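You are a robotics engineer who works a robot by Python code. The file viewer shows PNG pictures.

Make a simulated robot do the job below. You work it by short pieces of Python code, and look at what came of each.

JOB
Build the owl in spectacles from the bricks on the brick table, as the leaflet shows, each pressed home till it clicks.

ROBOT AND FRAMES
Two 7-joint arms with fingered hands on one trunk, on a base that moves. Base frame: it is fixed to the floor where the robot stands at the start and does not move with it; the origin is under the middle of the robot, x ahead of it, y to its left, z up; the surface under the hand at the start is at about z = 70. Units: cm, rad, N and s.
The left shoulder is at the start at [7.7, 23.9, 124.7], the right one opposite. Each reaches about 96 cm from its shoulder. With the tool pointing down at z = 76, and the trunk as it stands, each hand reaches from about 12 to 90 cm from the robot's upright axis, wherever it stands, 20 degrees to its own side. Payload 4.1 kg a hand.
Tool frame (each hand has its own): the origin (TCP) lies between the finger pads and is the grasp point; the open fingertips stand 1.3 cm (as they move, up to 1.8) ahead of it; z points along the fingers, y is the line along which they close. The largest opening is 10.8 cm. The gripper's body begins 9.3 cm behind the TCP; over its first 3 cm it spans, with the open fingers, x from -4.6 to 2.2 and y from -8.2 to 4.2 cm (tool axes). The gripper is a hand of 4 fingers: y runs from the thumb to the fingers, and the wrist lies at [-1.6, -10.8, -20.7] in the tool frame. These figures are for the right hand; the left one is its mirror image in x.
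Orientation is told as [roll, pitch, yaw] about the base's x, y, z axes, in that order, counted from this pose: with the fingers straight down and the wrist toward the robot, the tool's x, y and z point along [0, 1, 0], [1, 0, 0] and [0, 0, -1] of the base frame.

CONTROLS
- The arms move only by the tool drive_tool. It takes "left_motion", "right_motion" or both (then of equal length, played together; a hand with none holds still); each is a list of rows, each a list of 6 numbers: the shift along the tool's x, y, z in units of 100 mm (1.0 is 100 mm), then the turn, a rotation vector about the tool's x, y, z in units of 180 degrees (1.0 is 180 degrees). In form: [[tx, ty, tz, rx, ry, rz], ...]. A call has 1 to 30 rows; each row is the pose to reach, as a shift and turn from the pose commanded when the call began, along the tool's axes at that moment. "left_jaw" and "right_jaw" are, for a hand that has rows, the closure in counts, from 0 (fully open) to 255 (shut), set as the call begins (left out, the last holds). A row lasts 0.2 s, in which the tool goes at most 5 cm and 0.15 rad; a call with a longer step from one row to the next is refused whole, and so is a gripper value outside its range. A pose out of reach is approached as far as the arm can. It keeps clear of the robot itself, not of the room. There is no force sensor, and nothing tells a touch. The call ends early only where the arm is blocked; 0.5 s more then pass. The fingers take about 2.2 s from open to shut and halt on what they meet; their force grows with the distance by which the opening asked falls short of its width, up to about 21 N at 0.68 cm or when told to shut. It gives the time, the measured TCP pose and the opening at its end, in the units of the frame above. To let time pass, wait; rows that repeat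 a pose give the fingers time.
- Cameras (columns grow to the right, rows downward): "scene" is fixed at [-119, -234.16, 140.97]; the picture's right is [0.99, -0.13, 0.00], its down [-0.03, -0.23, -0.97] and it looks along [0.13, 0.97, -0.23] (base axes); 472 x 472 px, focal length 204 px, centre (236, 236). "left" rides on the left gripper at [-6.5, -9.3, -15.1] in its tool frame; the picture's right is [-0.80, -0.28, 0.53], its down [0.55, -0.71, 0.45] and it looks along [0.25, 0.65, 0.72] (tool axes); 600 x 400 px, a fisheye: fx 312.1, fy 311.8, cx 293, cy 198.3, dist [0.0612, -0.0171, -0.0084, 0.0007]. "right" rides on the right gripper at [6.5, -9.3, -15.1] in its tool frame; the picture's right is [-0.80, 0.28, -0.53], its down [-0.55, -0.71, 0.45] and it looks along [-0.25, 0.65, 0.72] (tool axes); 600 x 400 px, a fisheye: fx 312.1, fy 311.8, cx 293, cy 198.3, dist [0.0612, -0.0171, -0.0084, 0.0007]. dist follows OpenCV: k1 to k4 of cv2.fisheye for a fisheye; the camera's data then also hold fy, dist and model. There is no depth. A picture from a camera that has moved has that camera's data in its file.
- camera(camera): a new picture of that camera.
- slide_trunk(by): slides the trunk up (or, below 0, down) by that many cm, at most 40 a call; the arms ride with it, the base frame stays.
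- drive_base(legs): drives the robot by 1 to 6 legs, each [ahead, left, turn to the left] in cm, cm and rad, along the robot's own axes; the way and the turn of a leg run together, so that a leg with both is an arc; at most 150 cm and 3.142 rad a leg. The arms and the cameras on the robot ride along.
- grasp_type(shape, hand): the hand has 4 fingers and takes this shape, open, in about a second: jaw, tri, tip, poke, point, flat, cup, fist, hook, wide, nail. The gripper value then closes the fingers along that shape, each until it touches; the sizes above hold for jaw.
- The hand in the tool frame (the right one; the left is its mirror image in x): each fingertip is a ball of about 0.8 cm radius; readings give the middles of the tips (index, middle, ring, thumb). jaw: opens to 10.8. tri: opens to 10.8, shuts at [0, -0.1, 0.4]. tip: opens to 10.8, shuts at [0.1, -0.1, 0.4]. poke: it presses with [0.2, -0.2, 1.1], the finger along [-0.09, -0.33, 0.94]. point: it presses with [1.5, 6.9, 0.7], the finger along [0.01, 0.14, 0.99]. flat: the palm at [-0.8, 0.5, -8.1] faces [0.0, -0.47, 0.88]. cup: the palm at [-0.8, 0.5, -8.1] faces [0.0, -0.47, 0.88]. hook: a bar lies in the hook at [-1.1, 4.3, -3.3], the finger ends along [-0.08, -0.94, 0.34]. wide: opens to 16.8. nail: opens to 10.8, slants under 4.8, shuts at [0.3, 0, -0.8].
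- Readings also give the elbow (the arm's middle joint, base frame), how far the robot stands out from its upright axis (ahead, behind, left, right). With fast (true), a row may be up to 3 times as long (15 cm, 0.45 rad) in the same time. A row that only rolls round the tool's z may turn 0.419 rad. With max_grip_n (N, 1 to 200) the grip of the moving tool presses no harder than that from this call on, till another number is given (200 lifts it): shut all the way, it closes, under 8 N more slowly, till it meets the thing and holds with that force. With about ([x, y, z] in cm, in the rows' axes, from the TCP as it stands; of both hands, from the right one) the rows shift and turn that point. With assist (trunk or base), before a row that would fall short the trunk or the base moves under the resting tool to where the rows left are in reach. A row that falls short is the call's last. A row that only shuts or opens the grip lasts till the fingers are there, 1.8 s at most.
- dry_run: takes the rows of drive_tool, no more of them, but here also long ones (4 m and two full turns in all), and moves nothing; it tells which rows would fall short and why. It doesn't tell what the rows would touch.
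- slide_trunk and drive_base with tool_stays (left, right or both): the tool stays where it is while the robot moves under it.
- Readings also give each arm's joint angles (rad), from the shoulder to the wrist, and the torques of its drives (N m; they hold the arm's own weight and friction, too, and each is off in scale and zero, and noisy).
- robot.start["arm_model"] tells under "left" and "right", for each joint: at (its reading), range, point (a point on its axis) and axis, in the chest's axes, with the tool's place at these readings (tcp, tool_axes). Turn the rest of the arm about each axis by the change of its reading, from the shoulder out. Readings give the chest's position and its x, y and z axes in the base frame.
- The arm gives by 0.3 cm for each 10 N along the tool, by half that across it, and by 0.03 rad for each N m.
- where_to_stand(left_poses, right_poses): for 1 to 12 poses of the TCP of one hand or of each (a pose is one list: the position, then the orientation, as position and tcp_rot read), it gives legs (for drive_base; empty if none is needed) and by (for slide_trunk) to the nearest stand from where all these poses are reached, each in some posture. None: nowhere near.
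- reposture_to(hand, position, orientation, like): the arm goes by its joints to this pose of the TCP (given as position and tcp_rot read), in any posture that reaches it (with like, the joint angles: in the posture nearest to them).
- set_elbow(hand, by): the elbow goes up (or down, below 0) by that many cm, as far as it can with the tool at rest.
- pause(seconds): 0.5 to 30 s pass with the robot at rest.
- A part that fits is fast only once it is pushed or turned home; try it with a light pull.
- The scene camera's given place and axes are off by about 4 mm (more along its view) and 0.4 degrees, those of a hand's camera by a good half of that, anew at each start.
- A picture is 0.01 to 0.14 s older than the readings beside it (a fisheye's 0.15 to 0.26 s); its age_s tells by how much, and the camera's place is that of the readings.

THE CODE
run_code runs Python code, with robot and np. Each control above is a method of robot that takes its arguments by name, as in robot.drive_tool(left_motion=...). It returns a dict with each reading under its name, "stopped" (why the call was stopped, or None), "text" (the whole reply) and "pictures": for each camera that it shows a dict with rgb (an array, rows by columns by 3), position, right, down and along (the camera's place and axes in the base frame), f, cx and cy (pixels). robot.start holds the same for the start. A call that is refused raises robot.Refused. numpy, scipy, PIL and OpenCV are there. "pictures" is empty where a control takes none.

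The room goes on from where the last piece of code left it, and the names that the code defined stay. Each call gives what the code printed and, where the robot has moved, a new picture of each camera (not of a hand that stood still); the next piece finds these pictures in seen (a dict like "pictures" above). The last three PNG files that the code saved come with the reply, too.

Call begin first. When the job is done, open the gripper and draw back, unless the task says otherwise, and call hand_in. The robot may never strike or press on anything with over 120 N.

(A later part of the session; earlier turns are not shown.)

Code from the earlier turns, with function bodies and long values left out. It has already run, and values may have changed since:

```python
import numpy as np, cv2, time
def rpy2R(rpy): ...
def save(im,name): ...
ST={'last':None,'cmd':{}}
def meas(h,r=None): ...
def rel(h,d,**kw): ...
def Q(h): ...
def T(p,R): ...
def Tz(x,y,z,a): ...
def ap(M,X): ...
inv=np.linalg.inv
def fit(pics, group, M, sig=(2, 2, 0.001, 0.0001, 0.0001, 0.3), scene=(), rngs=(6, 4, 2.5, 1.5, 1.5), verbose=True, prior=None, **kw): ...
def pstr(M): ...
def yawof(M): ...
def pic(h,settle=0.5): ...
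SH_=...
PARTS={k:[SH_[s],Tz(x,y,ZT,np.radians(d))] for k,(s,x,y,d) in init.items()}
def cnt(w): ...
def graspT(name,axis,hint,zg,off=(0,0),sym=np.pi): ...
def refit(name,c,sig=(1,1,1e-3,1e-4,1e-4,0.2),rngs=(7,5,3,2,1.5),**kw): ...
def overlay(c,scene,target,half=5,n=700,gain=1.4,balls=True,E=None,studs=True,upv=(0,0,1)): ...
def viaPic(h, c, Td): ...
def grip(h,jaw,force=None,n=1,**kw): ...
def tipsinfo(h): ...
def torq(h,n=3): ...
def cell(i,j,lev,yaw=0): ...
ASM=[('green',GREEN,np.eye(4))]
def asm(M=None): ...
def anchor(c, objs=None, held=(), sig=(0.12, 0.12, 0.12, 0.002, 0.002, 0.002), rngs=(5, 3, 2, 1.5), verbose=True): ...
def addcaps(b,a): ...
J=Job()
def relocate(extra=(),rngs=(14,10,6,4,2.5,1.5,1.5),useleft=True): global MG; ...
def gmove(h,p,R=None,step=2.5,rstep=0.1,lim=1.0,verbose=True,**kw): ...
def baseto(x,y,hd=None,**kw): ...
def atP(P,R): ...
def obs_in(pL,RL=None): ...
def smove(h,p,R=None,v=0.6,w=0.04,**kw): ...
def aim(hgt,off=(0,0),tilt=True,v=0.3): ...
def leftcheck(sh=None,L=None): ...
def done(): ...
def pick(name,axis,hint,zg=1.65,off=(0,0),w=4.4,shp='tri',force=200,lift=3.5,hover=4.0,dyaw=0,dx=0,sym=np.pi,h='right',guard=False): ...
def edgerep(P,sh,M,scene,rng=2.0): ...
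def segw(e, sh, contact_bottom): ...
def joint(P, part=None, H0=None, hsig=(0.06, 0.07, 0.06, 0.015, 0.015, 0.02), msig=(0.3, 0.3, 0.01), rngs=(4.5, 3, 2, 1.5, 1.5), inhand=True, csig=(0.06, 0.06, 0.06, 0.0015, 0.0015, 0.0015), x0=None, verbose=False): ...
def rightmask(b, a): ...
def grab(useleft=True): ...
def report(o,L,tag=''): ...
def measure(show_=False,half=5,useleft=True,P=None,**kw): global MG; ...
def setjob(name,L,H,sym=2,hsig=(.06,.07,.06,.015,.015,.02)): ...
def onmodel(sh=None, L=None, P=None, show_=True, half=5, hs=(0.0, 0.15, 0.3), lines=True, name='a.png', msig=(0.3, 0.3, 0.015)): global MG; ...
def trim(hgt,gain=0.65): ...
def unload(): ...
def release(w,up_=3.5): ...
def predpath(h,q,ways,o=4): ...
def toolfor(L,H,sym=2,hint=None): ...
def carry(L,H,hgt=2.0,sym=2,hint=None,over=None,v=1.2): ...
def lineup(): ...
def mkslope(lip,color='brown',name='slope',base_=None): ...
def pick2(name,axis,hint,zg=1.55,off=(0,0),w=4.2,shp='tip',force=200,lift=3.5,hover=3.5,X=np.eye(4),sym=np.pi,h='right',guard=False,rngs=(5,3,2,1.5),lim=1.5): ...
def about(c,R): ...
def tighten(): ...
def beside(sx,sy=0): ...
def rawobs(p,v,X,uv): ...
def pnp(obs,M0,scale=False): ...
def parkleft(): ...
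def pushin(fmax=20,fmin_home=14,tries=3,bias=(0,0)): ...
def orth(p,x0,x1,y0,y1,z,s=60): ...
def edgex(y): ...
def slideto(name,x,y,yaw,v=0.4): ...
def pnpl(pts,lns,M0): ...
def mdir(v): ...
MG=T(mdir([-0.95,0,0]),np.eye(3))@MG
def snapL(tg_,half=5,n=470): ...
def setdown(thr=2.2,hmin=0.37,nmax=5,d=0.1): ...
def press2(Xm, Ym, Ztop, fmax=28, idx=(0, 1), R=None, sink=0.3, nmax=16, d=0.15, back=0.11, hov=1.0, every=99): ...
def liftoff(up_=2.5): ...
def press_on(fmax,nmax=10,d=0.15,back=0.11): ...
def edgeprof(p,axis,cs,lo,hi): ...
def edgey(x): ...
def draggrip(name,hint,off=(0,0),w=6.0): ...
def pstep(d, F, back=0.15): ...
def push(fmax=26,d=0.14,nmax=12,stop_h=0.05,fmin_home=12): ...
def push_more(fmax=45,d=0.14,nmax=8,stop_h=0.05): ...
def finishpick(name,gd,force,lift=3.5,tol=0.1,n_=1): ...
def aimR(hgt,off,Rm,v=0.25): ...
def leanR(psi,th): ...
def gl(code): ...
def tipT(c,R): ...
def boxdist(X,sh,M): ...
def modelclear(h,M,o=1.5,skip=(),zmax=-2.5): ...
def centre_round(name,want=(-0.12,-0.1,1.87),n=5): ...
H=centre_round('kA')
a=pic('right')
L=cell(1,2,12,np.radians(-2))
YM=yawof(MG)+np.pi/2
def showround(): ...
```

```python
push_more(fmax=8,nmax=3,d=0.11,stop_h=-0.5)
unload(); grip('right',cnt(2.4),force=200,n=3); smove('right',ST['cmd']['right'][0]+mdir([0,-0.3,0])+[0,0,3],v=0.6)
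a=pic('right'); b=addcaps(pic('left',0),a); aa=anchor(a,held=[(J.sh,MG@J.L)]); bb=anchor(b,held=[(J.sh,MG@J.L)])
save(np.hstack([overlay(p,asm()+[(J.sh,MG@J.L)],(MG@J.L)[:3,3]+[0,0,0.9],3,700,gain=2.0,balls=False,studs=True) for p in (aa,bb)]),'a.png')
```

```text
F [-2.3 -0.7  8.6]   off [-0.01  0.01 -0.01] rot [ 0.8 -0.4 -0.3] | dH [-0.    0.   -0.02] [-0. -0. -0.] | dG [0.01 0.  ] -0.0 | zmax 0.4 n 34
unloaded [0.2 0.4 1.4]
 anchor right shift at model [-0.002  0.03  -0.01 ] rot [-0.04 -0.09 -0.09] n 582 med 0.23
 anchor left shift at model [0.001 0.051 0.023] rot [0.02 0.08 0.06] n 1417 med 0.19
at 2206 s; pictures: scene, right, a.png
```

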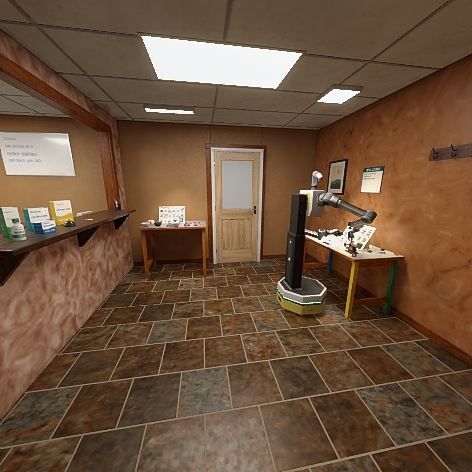

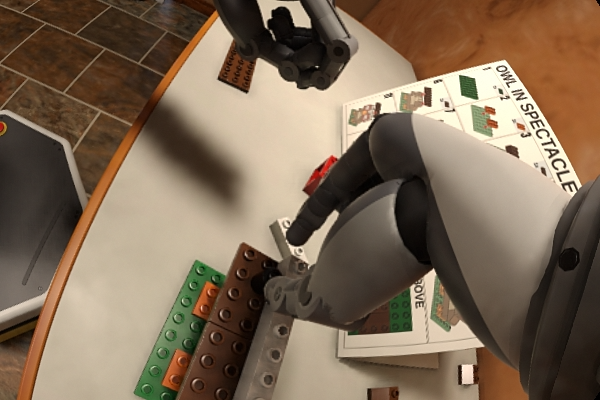

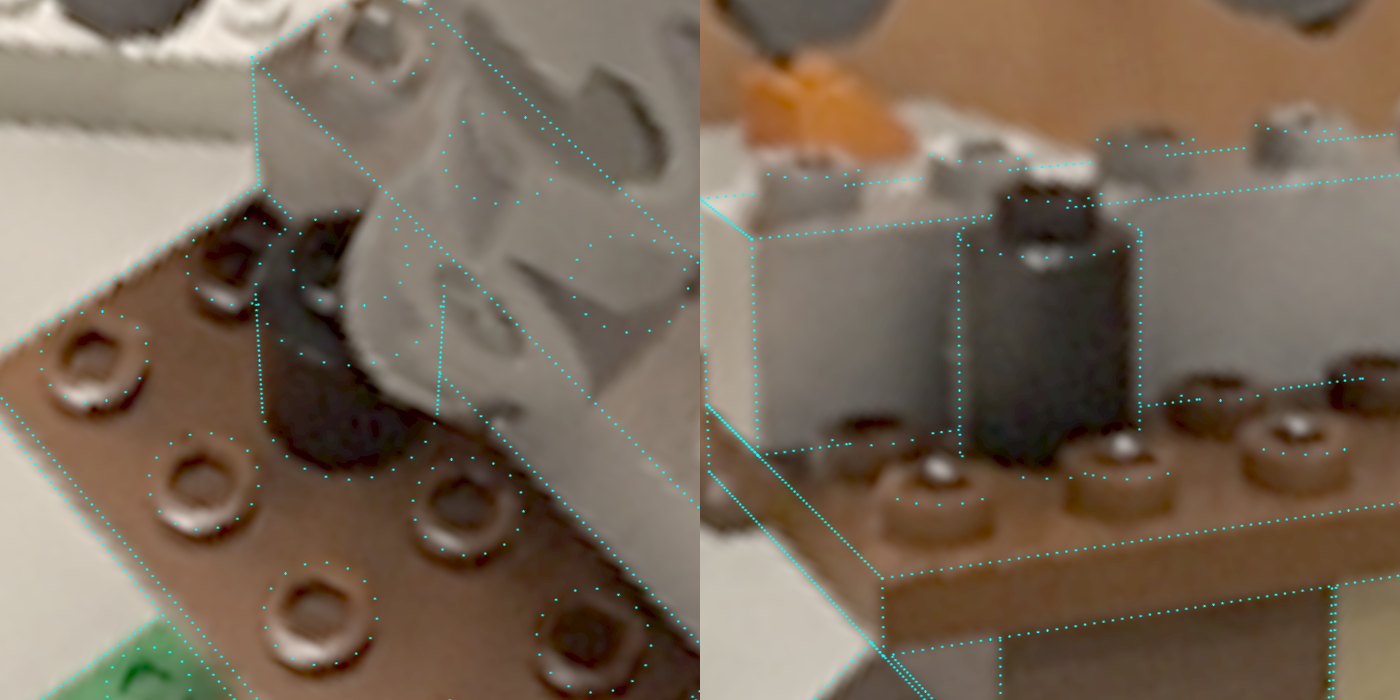

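```python
import inspect
print(J.name, list(PARTS.keys()))
if J.name=='kA' and 'kA' in PARTS: done()
print([a[0] for a in ASM])
for n,(s,M) in PARTS.items(): print(n,pstr(M))
print('MG',pstr(MG))
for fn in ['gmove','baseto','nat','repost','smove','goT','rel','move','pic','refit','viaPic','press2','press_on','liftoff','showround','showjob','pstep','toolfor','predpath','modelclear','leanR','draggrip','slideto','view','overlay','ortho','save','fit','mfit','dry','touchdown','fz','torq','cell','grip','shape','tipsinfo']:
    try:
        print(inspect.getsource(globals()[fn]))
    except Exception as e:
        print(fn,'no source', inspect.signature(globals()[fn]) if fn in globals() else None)
```

```text
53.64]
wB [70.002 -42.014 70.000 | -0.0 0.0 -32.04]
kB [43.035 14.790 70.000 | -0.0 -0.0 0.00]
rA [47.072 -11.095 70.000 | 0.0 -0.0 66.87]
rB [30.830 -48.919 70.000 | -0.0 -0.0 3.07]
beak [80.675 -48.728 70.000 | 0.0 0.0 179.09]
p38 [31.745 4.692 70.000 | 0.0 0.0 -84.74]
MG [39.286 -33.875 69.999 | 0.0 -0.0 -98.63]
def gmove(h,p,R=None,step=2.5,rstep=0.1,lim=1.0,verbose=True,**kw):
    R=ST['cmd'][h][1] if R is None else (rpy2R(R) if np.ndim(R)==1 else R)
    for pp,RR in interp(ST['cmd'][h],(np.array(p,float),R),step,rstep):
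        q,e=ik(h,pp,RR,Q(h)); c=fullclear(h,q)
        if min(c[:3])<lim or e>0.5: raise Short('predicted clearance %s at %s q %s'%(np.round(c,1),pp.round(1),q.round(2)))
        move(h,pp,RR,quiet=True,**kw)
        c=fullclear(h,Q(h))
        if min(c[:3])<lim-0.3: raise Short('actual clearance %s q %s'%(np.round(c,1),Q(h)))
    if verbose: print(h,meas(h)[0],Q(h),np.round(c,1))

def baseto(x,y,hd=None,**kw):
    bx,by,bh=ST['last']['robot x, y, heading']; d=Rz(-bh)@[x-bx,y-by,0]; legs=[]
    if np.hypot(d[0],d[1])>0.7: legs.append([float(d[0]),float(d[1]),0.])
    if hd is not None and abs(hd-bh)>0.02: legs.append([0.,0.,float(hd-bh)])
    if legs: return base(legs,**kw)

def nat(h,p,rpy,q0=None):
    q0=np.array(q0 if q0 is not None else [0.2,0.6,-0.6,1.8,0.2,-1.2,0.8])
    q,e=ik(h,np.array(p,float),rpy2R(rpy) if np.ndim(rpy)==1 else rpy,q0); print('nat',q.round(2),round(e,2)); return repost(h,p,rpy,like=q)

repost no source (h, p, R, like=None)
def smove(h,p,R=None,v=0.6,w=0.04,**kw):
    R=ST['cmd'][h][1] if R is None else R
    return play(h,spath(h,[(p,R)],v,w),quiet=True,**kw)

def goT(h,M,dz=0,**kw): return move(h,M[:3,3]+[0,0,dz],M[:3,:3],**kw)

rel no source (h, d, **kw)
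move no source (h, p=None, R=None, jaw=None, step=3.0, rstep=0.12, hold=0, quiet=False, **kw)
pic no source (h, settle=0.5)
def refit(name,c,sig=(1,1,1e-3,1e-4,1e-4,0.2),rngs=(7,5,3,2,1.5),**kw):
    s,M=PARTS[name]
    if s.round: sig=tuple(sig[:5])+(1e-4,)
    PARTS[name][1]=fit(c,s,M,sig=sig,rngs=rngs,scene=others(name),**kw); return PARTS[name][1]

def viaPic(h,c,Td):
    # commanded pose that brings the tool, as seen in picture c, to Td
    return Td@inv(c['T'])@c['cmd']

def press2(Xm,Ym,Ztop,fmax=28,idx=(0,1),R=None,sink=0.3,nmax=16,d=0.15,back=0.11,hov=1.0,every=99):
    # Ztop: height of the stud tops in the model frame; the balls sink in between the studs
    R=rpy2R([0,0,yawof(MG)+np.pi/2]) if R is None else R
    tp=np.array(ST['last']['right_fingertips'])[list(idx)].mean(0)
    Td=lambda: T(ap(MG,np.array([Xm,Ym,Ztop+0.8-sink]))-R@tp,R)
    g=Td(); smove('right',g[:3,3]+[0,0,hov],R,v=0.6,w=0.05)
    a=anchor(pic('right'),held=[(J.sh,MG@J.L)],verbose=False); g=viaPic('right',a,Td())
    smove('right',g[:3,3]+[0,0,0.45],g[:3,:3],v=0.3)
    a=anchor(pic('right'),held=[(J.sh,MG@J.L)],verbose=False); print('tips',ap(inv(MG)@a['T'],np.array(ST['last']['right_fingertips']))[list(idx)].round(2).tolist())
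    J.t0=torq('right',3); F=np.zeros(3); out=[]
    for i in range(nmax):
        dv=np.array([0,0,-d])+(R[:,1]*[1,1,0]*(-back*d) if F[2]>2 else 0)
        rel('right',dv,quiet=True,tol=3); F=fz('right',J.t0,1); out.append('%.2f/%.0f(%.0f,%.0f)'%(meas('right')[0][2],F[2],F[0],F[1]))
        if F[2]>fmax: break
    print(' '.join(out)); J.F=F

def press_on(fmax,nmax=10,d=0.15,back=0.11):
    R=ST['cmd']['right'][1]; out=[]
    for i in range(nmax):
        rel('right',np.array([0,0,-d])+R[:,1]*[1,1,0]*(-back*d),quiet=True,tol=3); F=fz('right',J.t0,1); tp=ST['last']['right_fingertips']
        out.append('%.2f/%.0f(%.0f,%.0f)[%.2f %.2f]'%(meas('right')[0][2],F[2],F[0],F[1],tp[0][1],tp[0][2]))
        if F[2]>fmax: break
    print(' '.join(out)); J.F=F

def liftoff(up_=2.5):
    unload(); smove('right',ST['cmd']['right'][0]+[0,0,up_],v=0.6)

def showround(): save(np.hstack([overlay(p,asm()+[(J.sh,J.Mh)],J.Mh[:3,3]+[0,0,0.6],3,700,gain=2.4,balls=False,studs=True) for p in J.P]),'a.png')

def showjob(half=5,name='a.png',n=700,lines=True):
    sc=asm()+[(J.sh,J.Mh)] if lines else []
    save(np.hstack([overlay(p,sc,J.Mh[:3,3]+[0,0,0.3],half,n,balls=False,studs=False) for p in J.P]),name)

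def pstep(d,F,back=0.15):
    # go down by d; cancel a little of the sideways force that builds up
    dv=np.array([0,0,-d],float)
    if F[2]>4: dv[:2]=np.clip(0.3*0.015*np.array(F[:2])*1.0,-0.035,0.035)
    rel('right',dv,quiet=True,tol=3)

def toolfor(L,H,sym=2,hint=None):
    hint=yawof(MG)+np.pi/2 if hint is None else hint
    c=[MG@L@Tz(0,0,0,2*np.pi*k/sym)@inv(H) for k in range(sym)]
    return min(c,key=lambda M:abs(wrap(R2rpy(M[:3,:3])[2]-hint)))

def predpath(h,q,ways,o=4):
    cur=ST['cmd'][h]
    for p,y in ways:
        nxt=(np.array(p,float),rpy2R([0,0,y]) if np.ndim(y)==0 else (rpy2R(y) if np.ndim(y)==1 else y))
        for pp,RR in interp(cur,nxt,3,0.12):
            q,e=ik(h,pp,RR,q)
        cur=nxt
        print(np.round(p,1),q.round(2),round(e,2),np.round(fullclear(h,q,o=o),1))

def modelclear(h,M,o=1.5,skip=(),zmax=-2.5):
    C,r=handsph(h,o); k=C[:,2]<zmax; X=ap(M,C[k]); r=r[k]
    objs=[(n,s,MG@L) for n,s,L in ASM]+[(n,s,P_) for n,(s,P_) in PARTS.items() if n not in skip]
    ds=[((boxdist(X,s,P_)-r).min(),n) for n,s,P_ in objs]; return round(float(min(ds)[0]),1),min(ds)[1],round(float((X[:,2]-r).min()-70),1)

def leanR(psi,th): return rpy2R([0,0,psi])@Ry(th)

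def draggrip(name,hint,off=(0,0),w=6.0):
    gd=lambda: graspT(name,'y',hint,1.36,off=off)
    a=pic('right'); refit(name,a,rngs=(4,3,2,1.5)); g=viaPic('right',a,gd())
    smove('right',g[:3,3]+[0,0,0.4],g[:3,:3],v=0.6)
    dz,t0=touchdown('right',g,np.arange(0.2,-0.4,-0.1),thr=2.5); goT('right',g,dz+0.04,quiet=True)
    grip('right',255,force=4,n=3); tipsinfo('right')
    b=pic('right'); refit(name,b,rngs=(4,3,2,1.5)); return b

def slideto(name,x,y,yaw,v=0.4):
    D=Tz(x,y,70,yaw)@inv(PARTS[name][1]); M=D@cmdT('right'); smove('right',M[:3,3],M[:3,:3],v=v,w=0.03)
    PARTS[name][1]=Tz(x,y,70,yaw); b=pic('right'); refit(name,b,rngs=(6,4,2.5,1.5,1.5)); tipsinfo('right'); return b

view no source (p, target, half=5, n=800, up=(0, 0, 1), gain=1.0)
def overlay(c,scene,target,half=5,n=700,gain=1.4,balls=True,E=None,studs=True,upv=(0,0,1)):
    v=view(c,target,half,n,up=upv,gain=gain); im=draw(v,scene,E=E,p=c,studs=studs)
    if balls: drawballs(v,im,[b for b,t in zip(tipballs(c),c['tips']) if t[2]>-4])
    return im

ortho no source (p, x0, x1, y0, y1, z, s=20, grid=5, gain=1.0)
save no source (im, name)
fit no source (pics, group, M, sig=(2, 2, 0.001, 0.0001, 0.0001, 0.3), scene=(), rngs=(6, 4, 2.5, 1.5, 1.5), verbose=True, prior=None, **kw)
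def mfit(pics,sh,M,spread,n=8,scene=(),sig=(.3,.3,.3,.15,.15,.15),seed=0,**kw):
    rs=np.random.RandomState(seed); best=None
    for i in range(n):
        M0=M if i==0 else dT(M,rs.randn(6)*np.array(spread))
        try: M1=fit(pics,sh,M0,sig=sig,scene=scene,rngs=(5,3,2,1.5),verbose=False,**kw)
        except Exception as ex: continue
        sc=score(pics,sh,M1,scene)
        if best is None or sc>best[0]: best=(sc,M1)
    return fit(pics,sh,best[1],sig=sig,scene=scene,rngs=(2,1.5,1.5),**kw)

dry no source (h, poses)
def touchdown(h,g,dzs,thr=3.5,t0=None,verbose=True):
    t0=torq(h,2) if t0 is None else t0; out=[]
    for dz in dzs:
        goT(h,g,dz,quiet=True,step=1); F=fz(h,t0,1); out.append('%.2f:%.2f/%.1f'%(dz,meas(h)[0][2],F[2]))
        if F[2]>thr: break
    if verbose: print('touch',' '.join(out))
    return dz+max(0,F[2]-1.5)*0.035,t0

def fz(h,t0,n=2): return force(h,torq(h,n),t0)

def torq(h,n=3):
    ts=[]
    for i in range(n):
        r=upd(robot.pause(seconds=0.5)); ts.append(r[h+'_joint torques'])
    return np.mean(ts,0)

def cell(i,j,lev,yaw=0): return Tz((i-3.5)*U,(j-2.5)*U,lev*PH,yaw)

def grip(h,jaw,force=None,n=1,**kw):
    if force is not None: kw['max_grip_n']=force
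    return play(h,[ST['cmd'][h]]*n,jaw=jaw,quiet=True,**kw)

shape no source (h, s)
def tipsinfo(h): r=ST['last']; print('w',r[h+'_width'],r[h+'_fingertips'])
at 2206 s; pictures: none, as the robot has not moved
```

```python
print(ST['last']['robot x, y, heading'], meas('right'), Q('right'), Q('left'))
smove('right',ST['cmd']['right'][0]+[0,0,4],v=1.0)
a=pic('right'); b=pic('left',0)
import cv2
from PIL import Image
save(np.hstack([a['rgb'],b['rgb']]),'a.png')
s=robot.camera(camera='scene')['pictures']['scene']
save(cv2.resize(s['rgb'][150:330,200:420],None,fx=5,fy=5,interpolation=cv2.INTER_CUBIC),'b.png')
print(ST['last'].keys())
```

```text
[-9.77, -19.13, 0.005] (array([ 38.75, -29.66,  82.54]), array([[-0.98258638,  0.18570857,  0.00602725],
       [ 0.18573907,  0.98258655,  0.00496696],
       [-0.00499989,  0.00599996, -0.9999695 ]])) [ 0.836  0.956 -1.459  2.066  0.946 -0.592  0.003] [-0.195  0.321 -0.724  1.71  -1.899 -0.435  2.063]
dict_keys(['stopped', 'text', 'clock', 'left_position', 'left_tcp_rot', 'left_width', 'left_shape', 'left_fingertips', 'left_joint angles', 'left_joint torques', 'left_elbow', 'right_position', 'right_tcp_rot', 'right_width', 'right_shape', 'right_fingertips', 'right_joint angles', 'right_joint torques', 'right_elbow', 'trunk travel left (down, up)', 'robot x, y, heading', 'stands out', 'chest position', 'chest axes', 'pictures'])
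at 2208 s; pictures: scene, right, a.png, b.png
```

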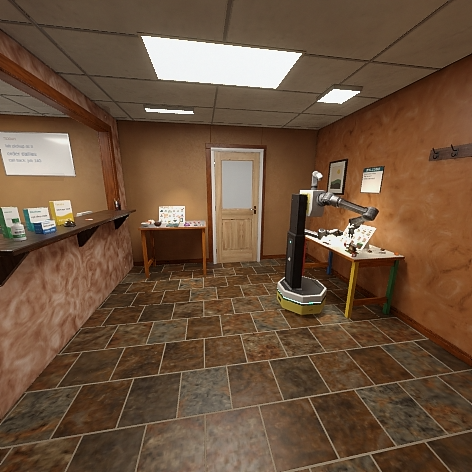

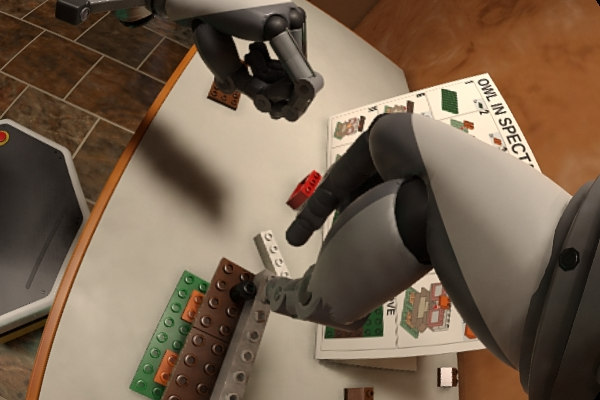

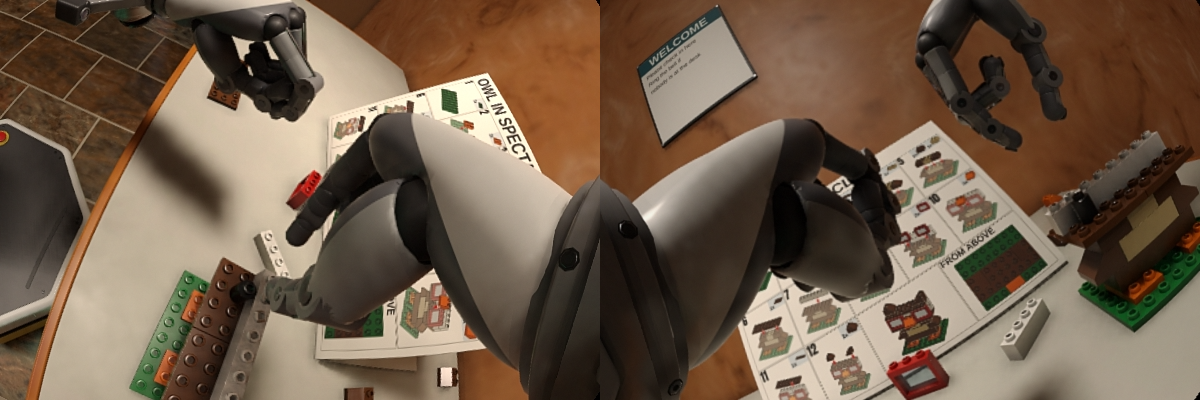

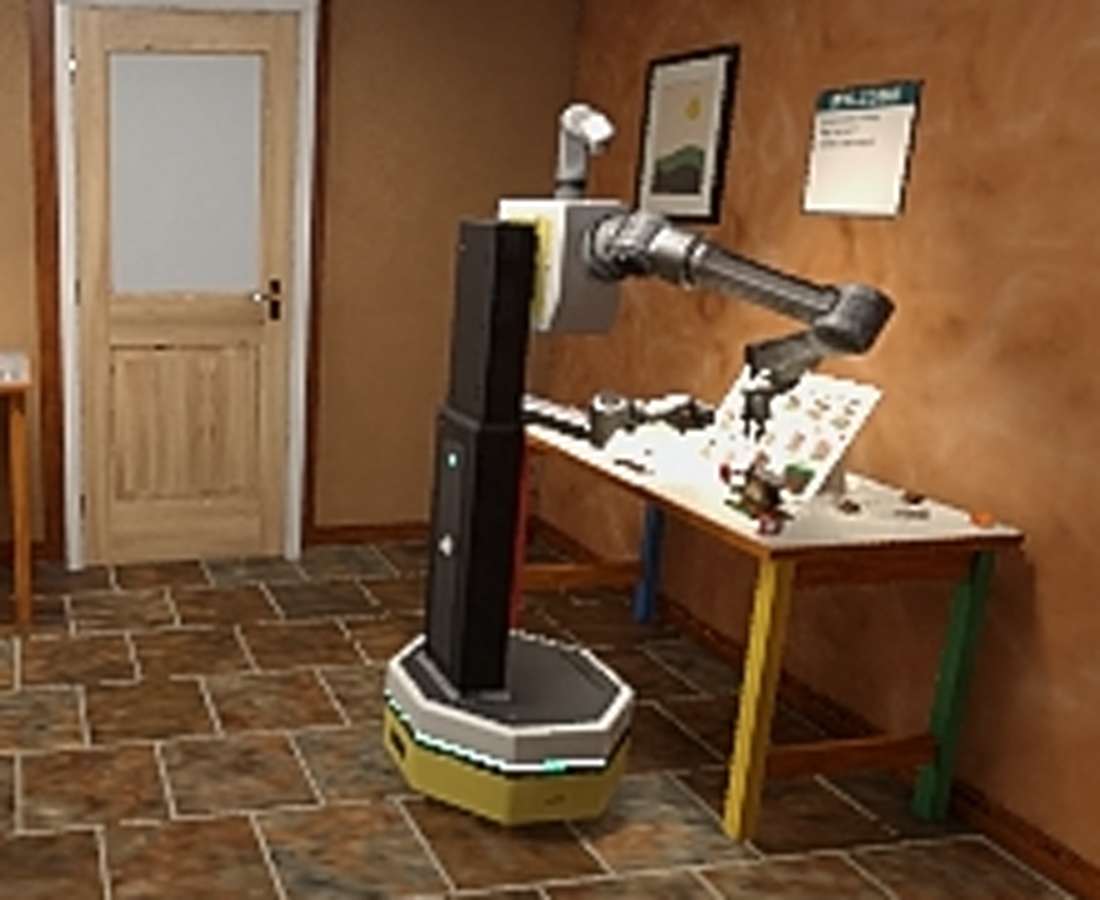

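```python
parkleft()
for yw in (0.6,0.96,1.3):
    print(yw); predpath('right',Q('right'),[([38,-15,86],yw),([43,14.8,80],yw),([43,14.8,71.9],yw)])
```

```text
left [-0.833  1.117 -0.087  2.238 -0.34  -0.398  1.332]
0.6
[ 38 -15  86] [ 0.62  0.46 -1.26  2.06  0.19 -1.33  0.98] 0.0 [14.7 16.7 41.9 92.7]
[43.  14.8 80. ] [ 0.9  -0.33 -1.35  0.89  0.25 -0.97  1.04] 0.0 [10.4 17.3 36.2 93.1]
[43.  14.8 71.9] [ 1.06 -0.35 -1.9   0.7   0.52 -0.66  1.44] 1.32 [ 6.9 18.4 36.6 84.9]
0.96
[ 38 -15  86] [ 0.72  0.57 -1.31  2.07  0.43 -1.07  0.7 ] 0.0 [15.8 17.9 42.5 96.6]
[43.  14.8 80. ] [ 0.97 -0.25 -1.38  0.95  0.52 -0.81  0.65] 0.0 [10.8 18.  36.8 94.2]
[43.  14.8 71.9] [ 1.07 -0.35 -1.89  0.64  0.77 -0.43  0.91] 0.52 [ 7.6 18.2 37.  85.5]
1.3
[ 38 -15  86] [ 0.87  0.64 -1.4   2.03  0.72 -0.85  0.37] 0.0 [ 17.   18.2  42.9 101.3]
[43.  14.8 80. ] [ 1.08 -0.22 -1.44  0.92  0.96 -0.67  0.16] 0.0 [11.5 17.3 37.1 96.1]
[43.  14.8 71.9] [ 1.1  -0.35 -1.74  0.61  1.3  -0.39  0.04] 1.03 [ 8.6 15.4 37.7 88.6]
at 2213 s; pictures: scene, left
```

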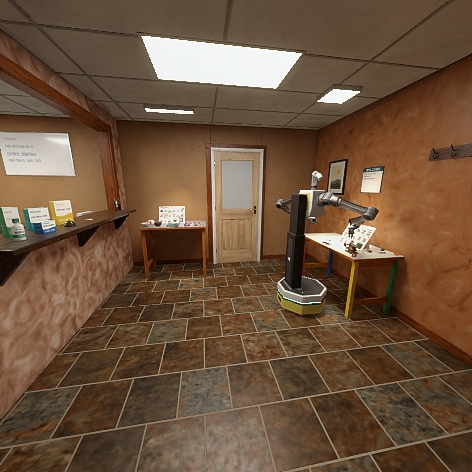

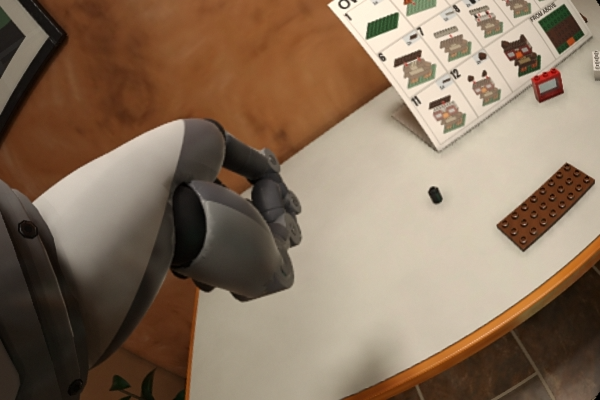

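```python
baseto(-9.8,-3); print(ST['last']['robot x, y, heading'],meas('right')[0],ST['cmd']['right'][0],Q('right'))
predpath('right',Q('right'),[([43,14.8,82],1.2),([43,14.8,71.9],1.2)])
print(modelclear('right',T([43,14.8,71.9],rpy2R([0,0,1.2])),skip=('kB',)))
```

```text
None [-9.81, -3.32, 0.009] [24.78, 42.72, 90.04] [38.7, -13.66, 86.4]
[-9.81, -3.32, 0.009] [ 38.7  -13.66  86.4 ] [ 38.7  -13.66  86.4 ] [ 0.904  1.005 -1.459  2.143  0.986 -0.618  0.044]
[43.  14.8 82. ] [ 0.93  0.24 -1.4   1.56  0.69 -0.83  0.43] 0.0 [12.3 18.2 37.  97. ]
[43.  14.8 71.9] [ 0.84  0.14 -1.47  1.28  0.66 -0.63  0.33] 0.0 [ 8.2 15.9 37.  87.3]
(7.7, 'p38', 2.9)
at 2215 s; pictures: scene, right, left
```

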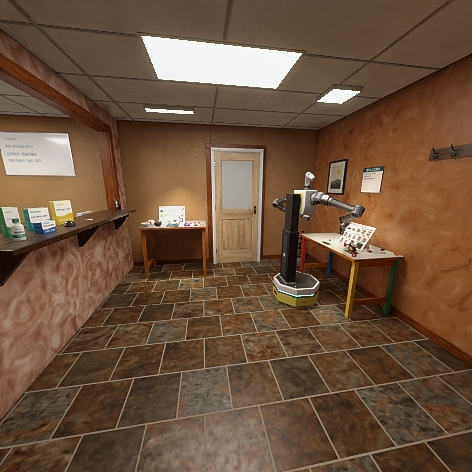

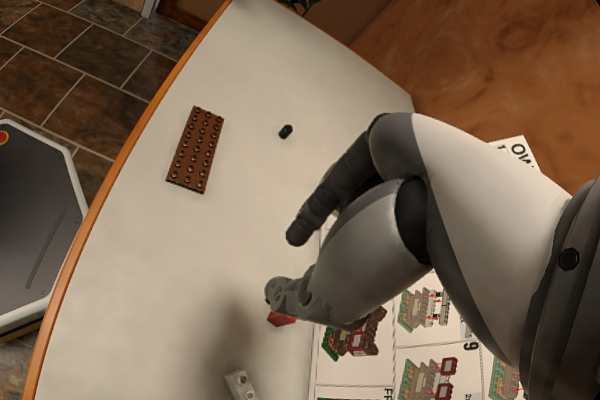

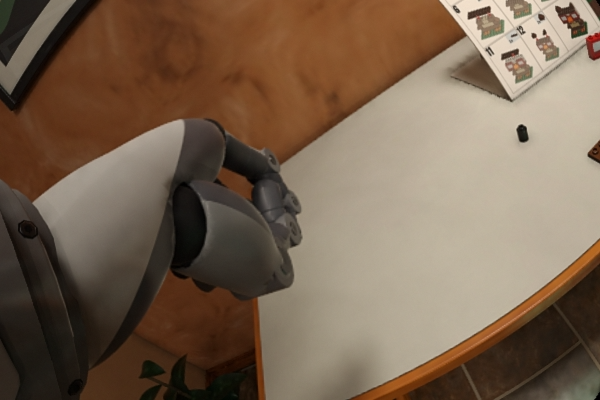

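```python
grip('right',cnt(2.8),force=200,n=2)
yw=1.3
PARTS['kB'][1]=Tz(43.035,14.79,70,yw-np.pi/2)
g=graspT('kB','y',yw,1.87); print(pstr(g))
gmove('right',[42,10,82],g[:3,:3]); gmove('right',g[:3,3]+[0,0,4],g[:3,:3])
a=pic('right'); refit('kB',a,rngs=(10,7,5,3,2,1.5))
save(overlay(a,[tuple(PARTS['kB'])],PARTS['kB'][1][:3,3]+[0,0,1],3,700,gain=2),'a.png')
```

```text
[43.035 14.790 71.870 | 180.0 0.0 164.48]
right [41.95  9.71 81.83] [ 0.923  0.372 -1.414  1.696  0.768 -0.805  0.302] [12.2 16.9 38.7 97.7]
right [42.88 14.61 75.76] [ 0.911  0.195 -1.461  1.401  0.789 -0.684  0.227] [ 9.5 16.3 37.2 91.9]
fit [42.862 14.993 70.000 | 0.0 -0.0 -15.52] n 49 med 0.22 sd [0.014 0.014 0.001 0.    0.    0.   ]
at 2227 s; pictures: scene, right, a.png
```

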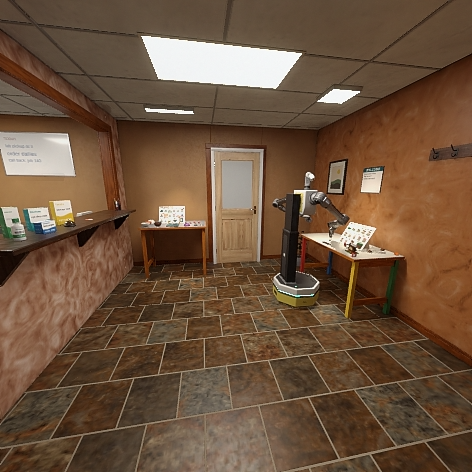

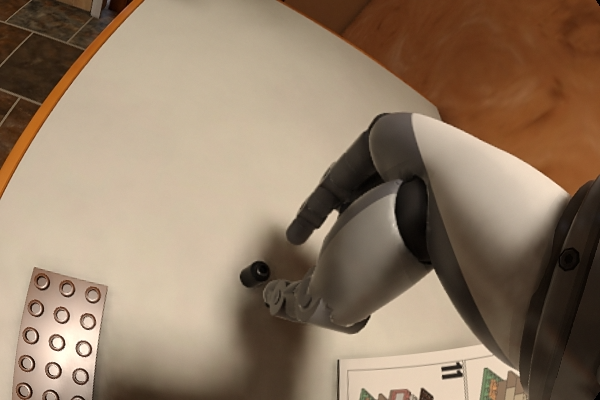

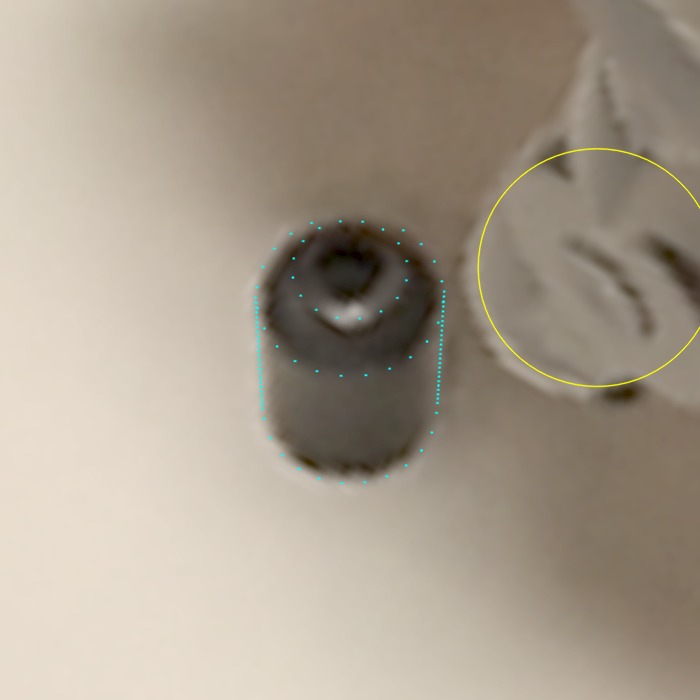

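```python
g=viaPic('right',a,graspT('kB','y',yw,1.87)@T([0.12,0.1,0],np.eye(3)))
smove('right',g[:3,3]+[0,0,1.5],g[:3,:3],v=0.6)
a=pic('right'); refit('kB',a,rngs=(4,3,2,1.5)); g=viaPic('right',a,graspT('kB','y',yw,1.87)@T([0.12,0.1,0],np.eye(3)))
smove('right',g[:3,3],g[:3,:3],v=0.4)
Hh=centre_round('kB')
a=pic('right'); tipsinfo('right')
save(overlay(a,[tuple(PARTS['kB'])],PARTS['kB'][1][:3,3]+[0,0,1],3,700,gain=2),'a.png')
```

```text
fit [42.970 14.903 70.000 | 0.0 -0.0 -15.52] n 31 med 0.16 sd [0.015 0.015 0.001 0.    0.    0.   ]
[-0.08 -0.13  1.88]
w 2.95 [[0.01, 2.05, 0.4], [-0.85, -0.41, -5.18], [-2.76, -0.8, -6.02], [-0.1, -2.21, 0.27]]
at 2231 s; pictures: scene, right, a.png
```

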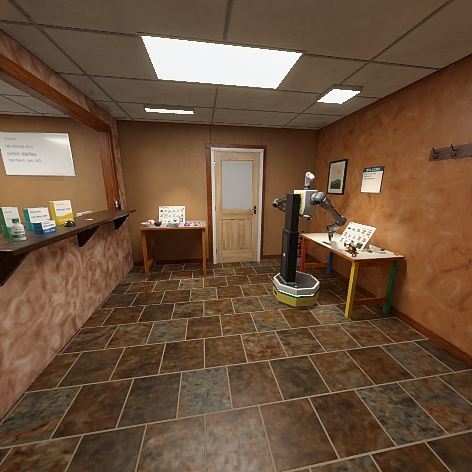

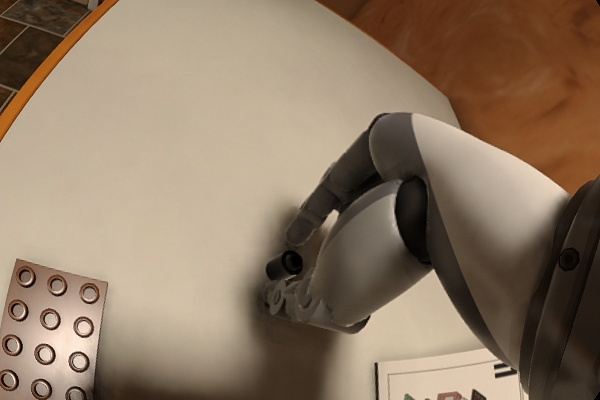

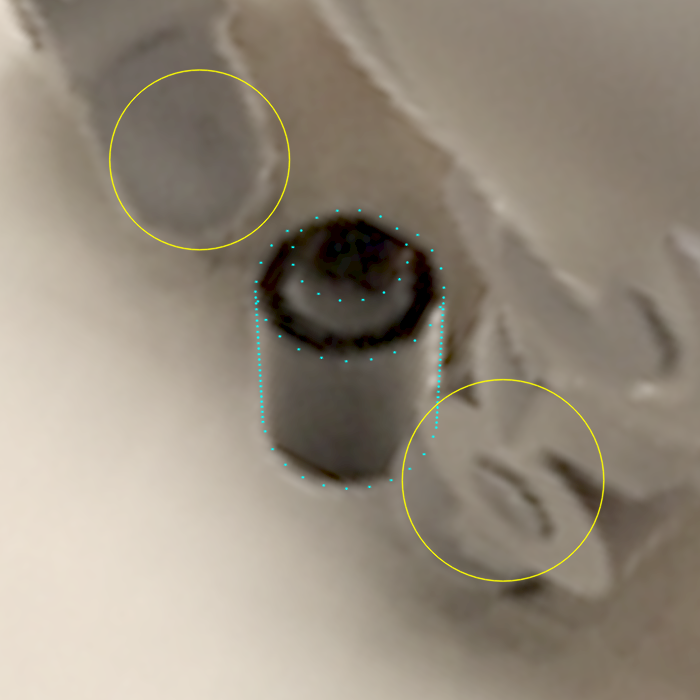

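```python
rel('right',a['T'][:3,:3]@np.array([0.04,0,0]),quiet=True)
H=centre_round('kB')
grip('right',255,force=3,n=3); tipsinfo('right'); grip('right',255,force=7,n=3); tipsinfo('right')
smove('right',ST['cmd']['right'][0]+[0,0,3.5],v=0.5)
tp=np.array(ST['last']['right_fingertips']); H[1,3]=(tp[0,1]+tp[3,1])/2
a=pic('right'); print(pstr(H))
Mh=fit(a,PARTS['kB'][0],a['T']@H,sig=(.1,.1,.05,.03,.03,1e-4),rngs=(3,2,1.5)); print(pstr(inv(a['T'])@Mh))
save(overlay(a,[(PARTS['kB'][0],Mh)],Mh[:3,3]+[0,0,1],3,700,gain=2),'a.png')
```

```text
[-0.09 -0.17  1.88]
w 1.15 [[0.14, 1.25, 0.48], [-0.85, -0.42, -5.61], [-2.77, -0.65, -6.53], [0.0, -1.47, 0.28]]
w 1.09 [[0.15, 1.24, 0.39], [-0.91, -0.24, -6.21], [-2.71, -0.51, -6.97], [0.0, -1.47, 0.28]]
[-0.092 -0.155 1.875 | 179.8 -0.3 179.88]
fit [42.982 14.803 73.481 | -0.8 -1.5 -15.53] n 27 med 0.22 sd [0.032 0.036 0.048 0.022 0.016 0.   ]
[-0.133 -0.151 1.871 | 179.0 1.3 179.86]
at 2237 s; pictures: scene, right, a.png
```

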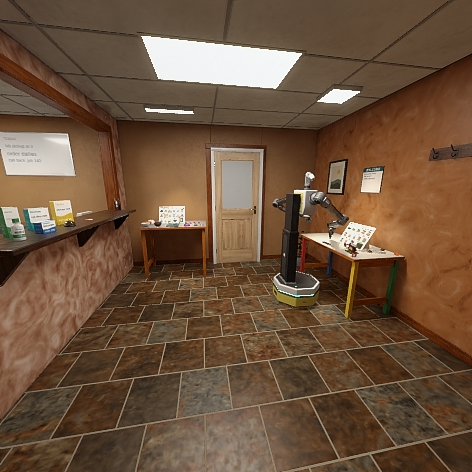

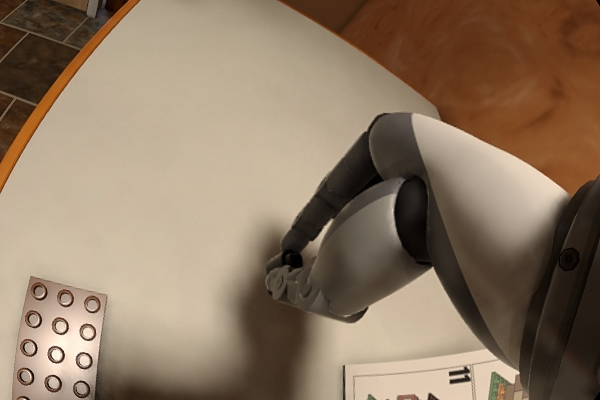

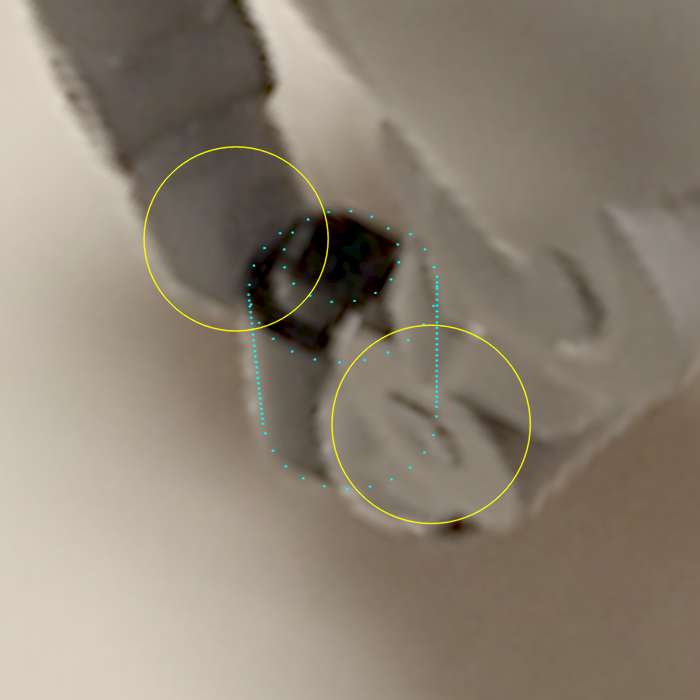

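```python
H=inv(a['T'])@Mh
smove('right',[42,13,80],v=0.8); smove('right',[37,-3,86],v=1.2)
baseto(-9.8,-19.1); print(meas('right')[0],Q('right'))
YM=yawof(MG)+np.pi/2
L=cell(6,2,12,np.radians(-2))
M=toolfor(Tz(0,-0.6,0,0)@L,H,4,YM+np.pi/2); print(pstr(M))
smove('right',[M[0,3],M[1,3],86],M[:3,:3],v=1.2,w=0.06)
obs_in([37,M[1,3]+15,83.5])
P=relocate()
save(np.hstack([overlay(p,asm(),ap(MG,np.array([0,0,6.])),9,700,gain=1.6,balls=False,studs=False) for p in P]),'a.png')
```

```text
None [-9.83, -19.07, 0.0] [24.77, 27.34, 89.94] [36.84, -18.49, 86.08]
[ 36.84 -18.49  86.08] [ 0.827  0.735 -1.388  2.114  0.703 -0.843  0.347]
[37.234 -37.484 79.555 | 179.0 -1.3 169.26]
left [ 37.01 -22.93  83.45] [-0.117  0.223 -0.859  1.614 -1.806 -0.552  1.925] [-5.53, 11.15, 91.31] [17.7 21.6 46.8 77.4]
model moved [-0.08 -0.06  0.  ] 0.5 [39.202 -33.932 70.001 | 0.0 -0.0 -98.13]
at 2254 s; pictures: scene, right, left, a.png
```

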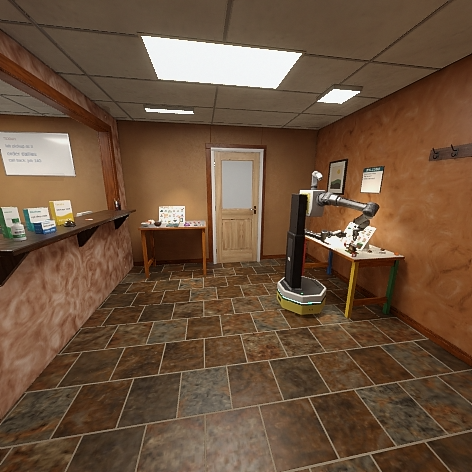

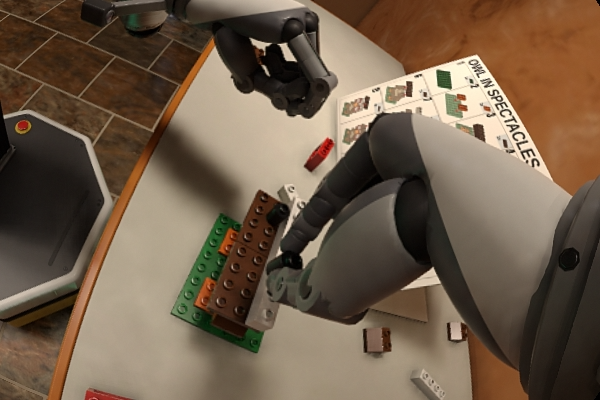

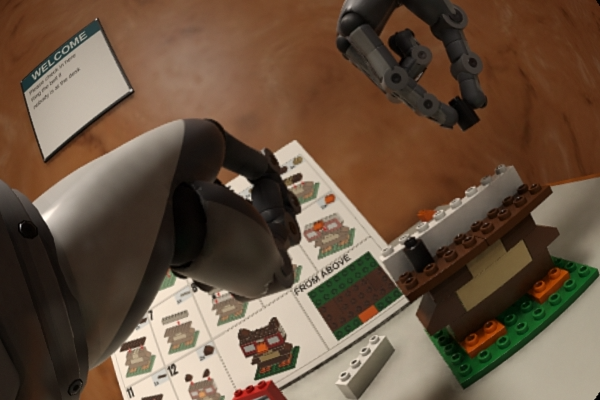

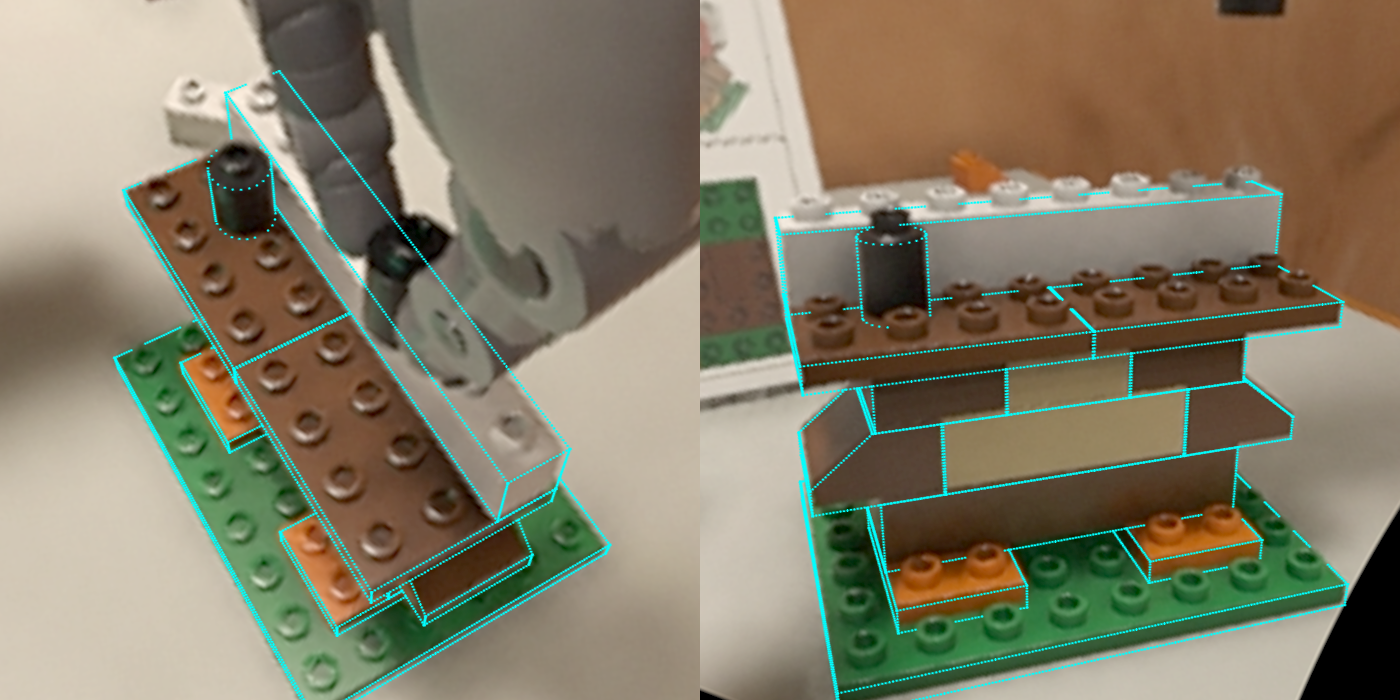

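```python
carry(Tz(0,-0.6,0,0)@L,H,hgt=2.6,sym=4,hint=YM+np.pi/2,over=3.6)
setjob('kB',L,H,sym=4,hsig=(0.06,0.08,0.06,0.02,0.02,0.0005))
measure(); aim(1.5,(0,-.35)); measure(); showround()
```

```text
right [ 37.27 -37.82  82.11] [ 0.867  1.141 -1.541  2.084  1.21  -0.435 -0.271]
   off [ 0.32 -0.41  2.55] rot [0.1 0.3 0.5] | dH [-0.03  0.    0.02] [ 0.2 -0.1  0. ] | dG [0.07 0.04] -0.5 | zmax 1.3 n 45
   off [ 0.04 -0.47  1.49] rot [ 0.  -0.1 -0. ] | dH [0.02 0.04 0.01] [ 0.1 -0.1 -0. ] | dG [-0.01 -0.02] -0.1 | zmax 1.1 n 43
at 2260 s; pictures: scene, right, a.png
```

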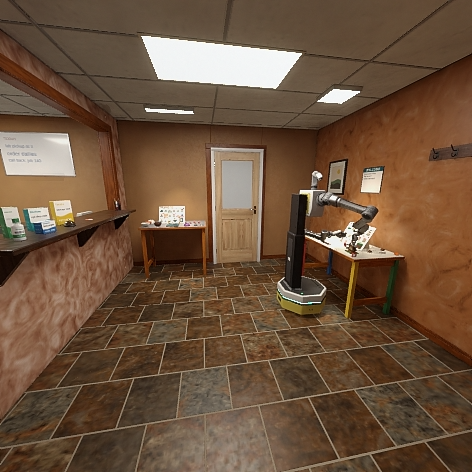

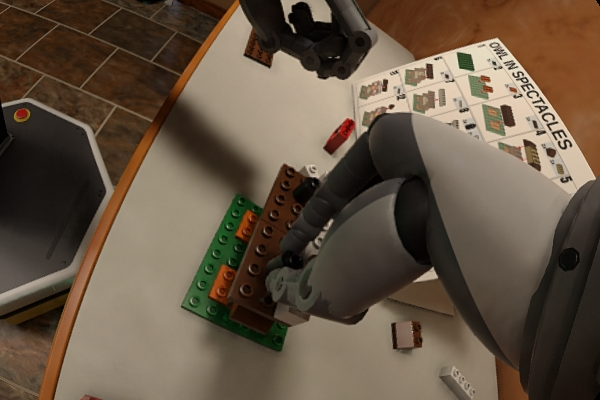

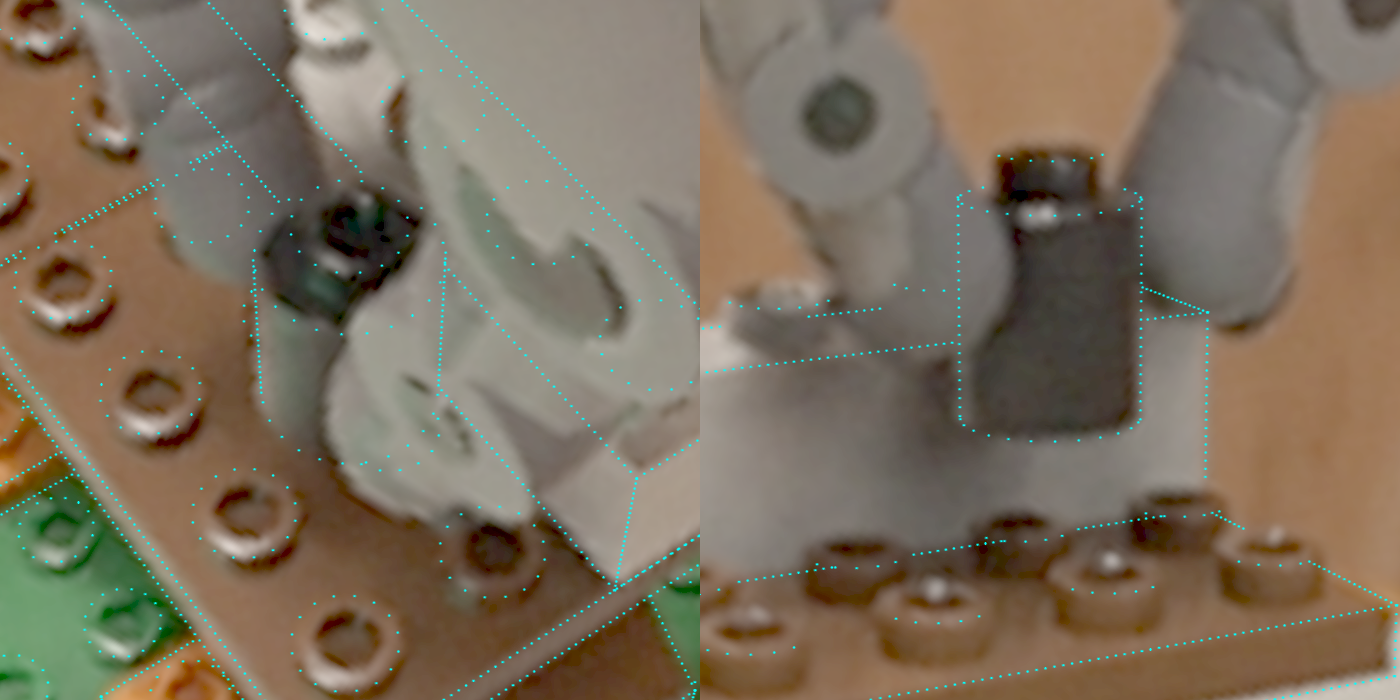

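```python
tighten(); J.hsig=(0.04,0.04,0.04,0.015,0.015,0.0005)
aim(0.7,(0,-.2)); measure(); aim(0.5,(0,-.01)); measure()
for i in range(2):
    if np.abs(J.err[:2]).max()>0.06: trim(0.48); measure()
showround()
```

```text
off [-0.02 -0.22  0.73] rot [ 0.  -0.1 -0.1] | dH [-0.    0.01 -0.01] [-0.   0.1  0. ] | dG [-0.01 -0.  ] 0.0 | zmax 1.2 n 39
   off [0.01 0.04 0.51] rot [-0.1 -0.2 -0. ] | dH [ 0.    0.01 -0.01] [0.  0.1 0. ] | dG [-0.01  0.05] 0.0 | zmax 1.6 n 35
at 2263 s; pictures: scene, right, a.png
```

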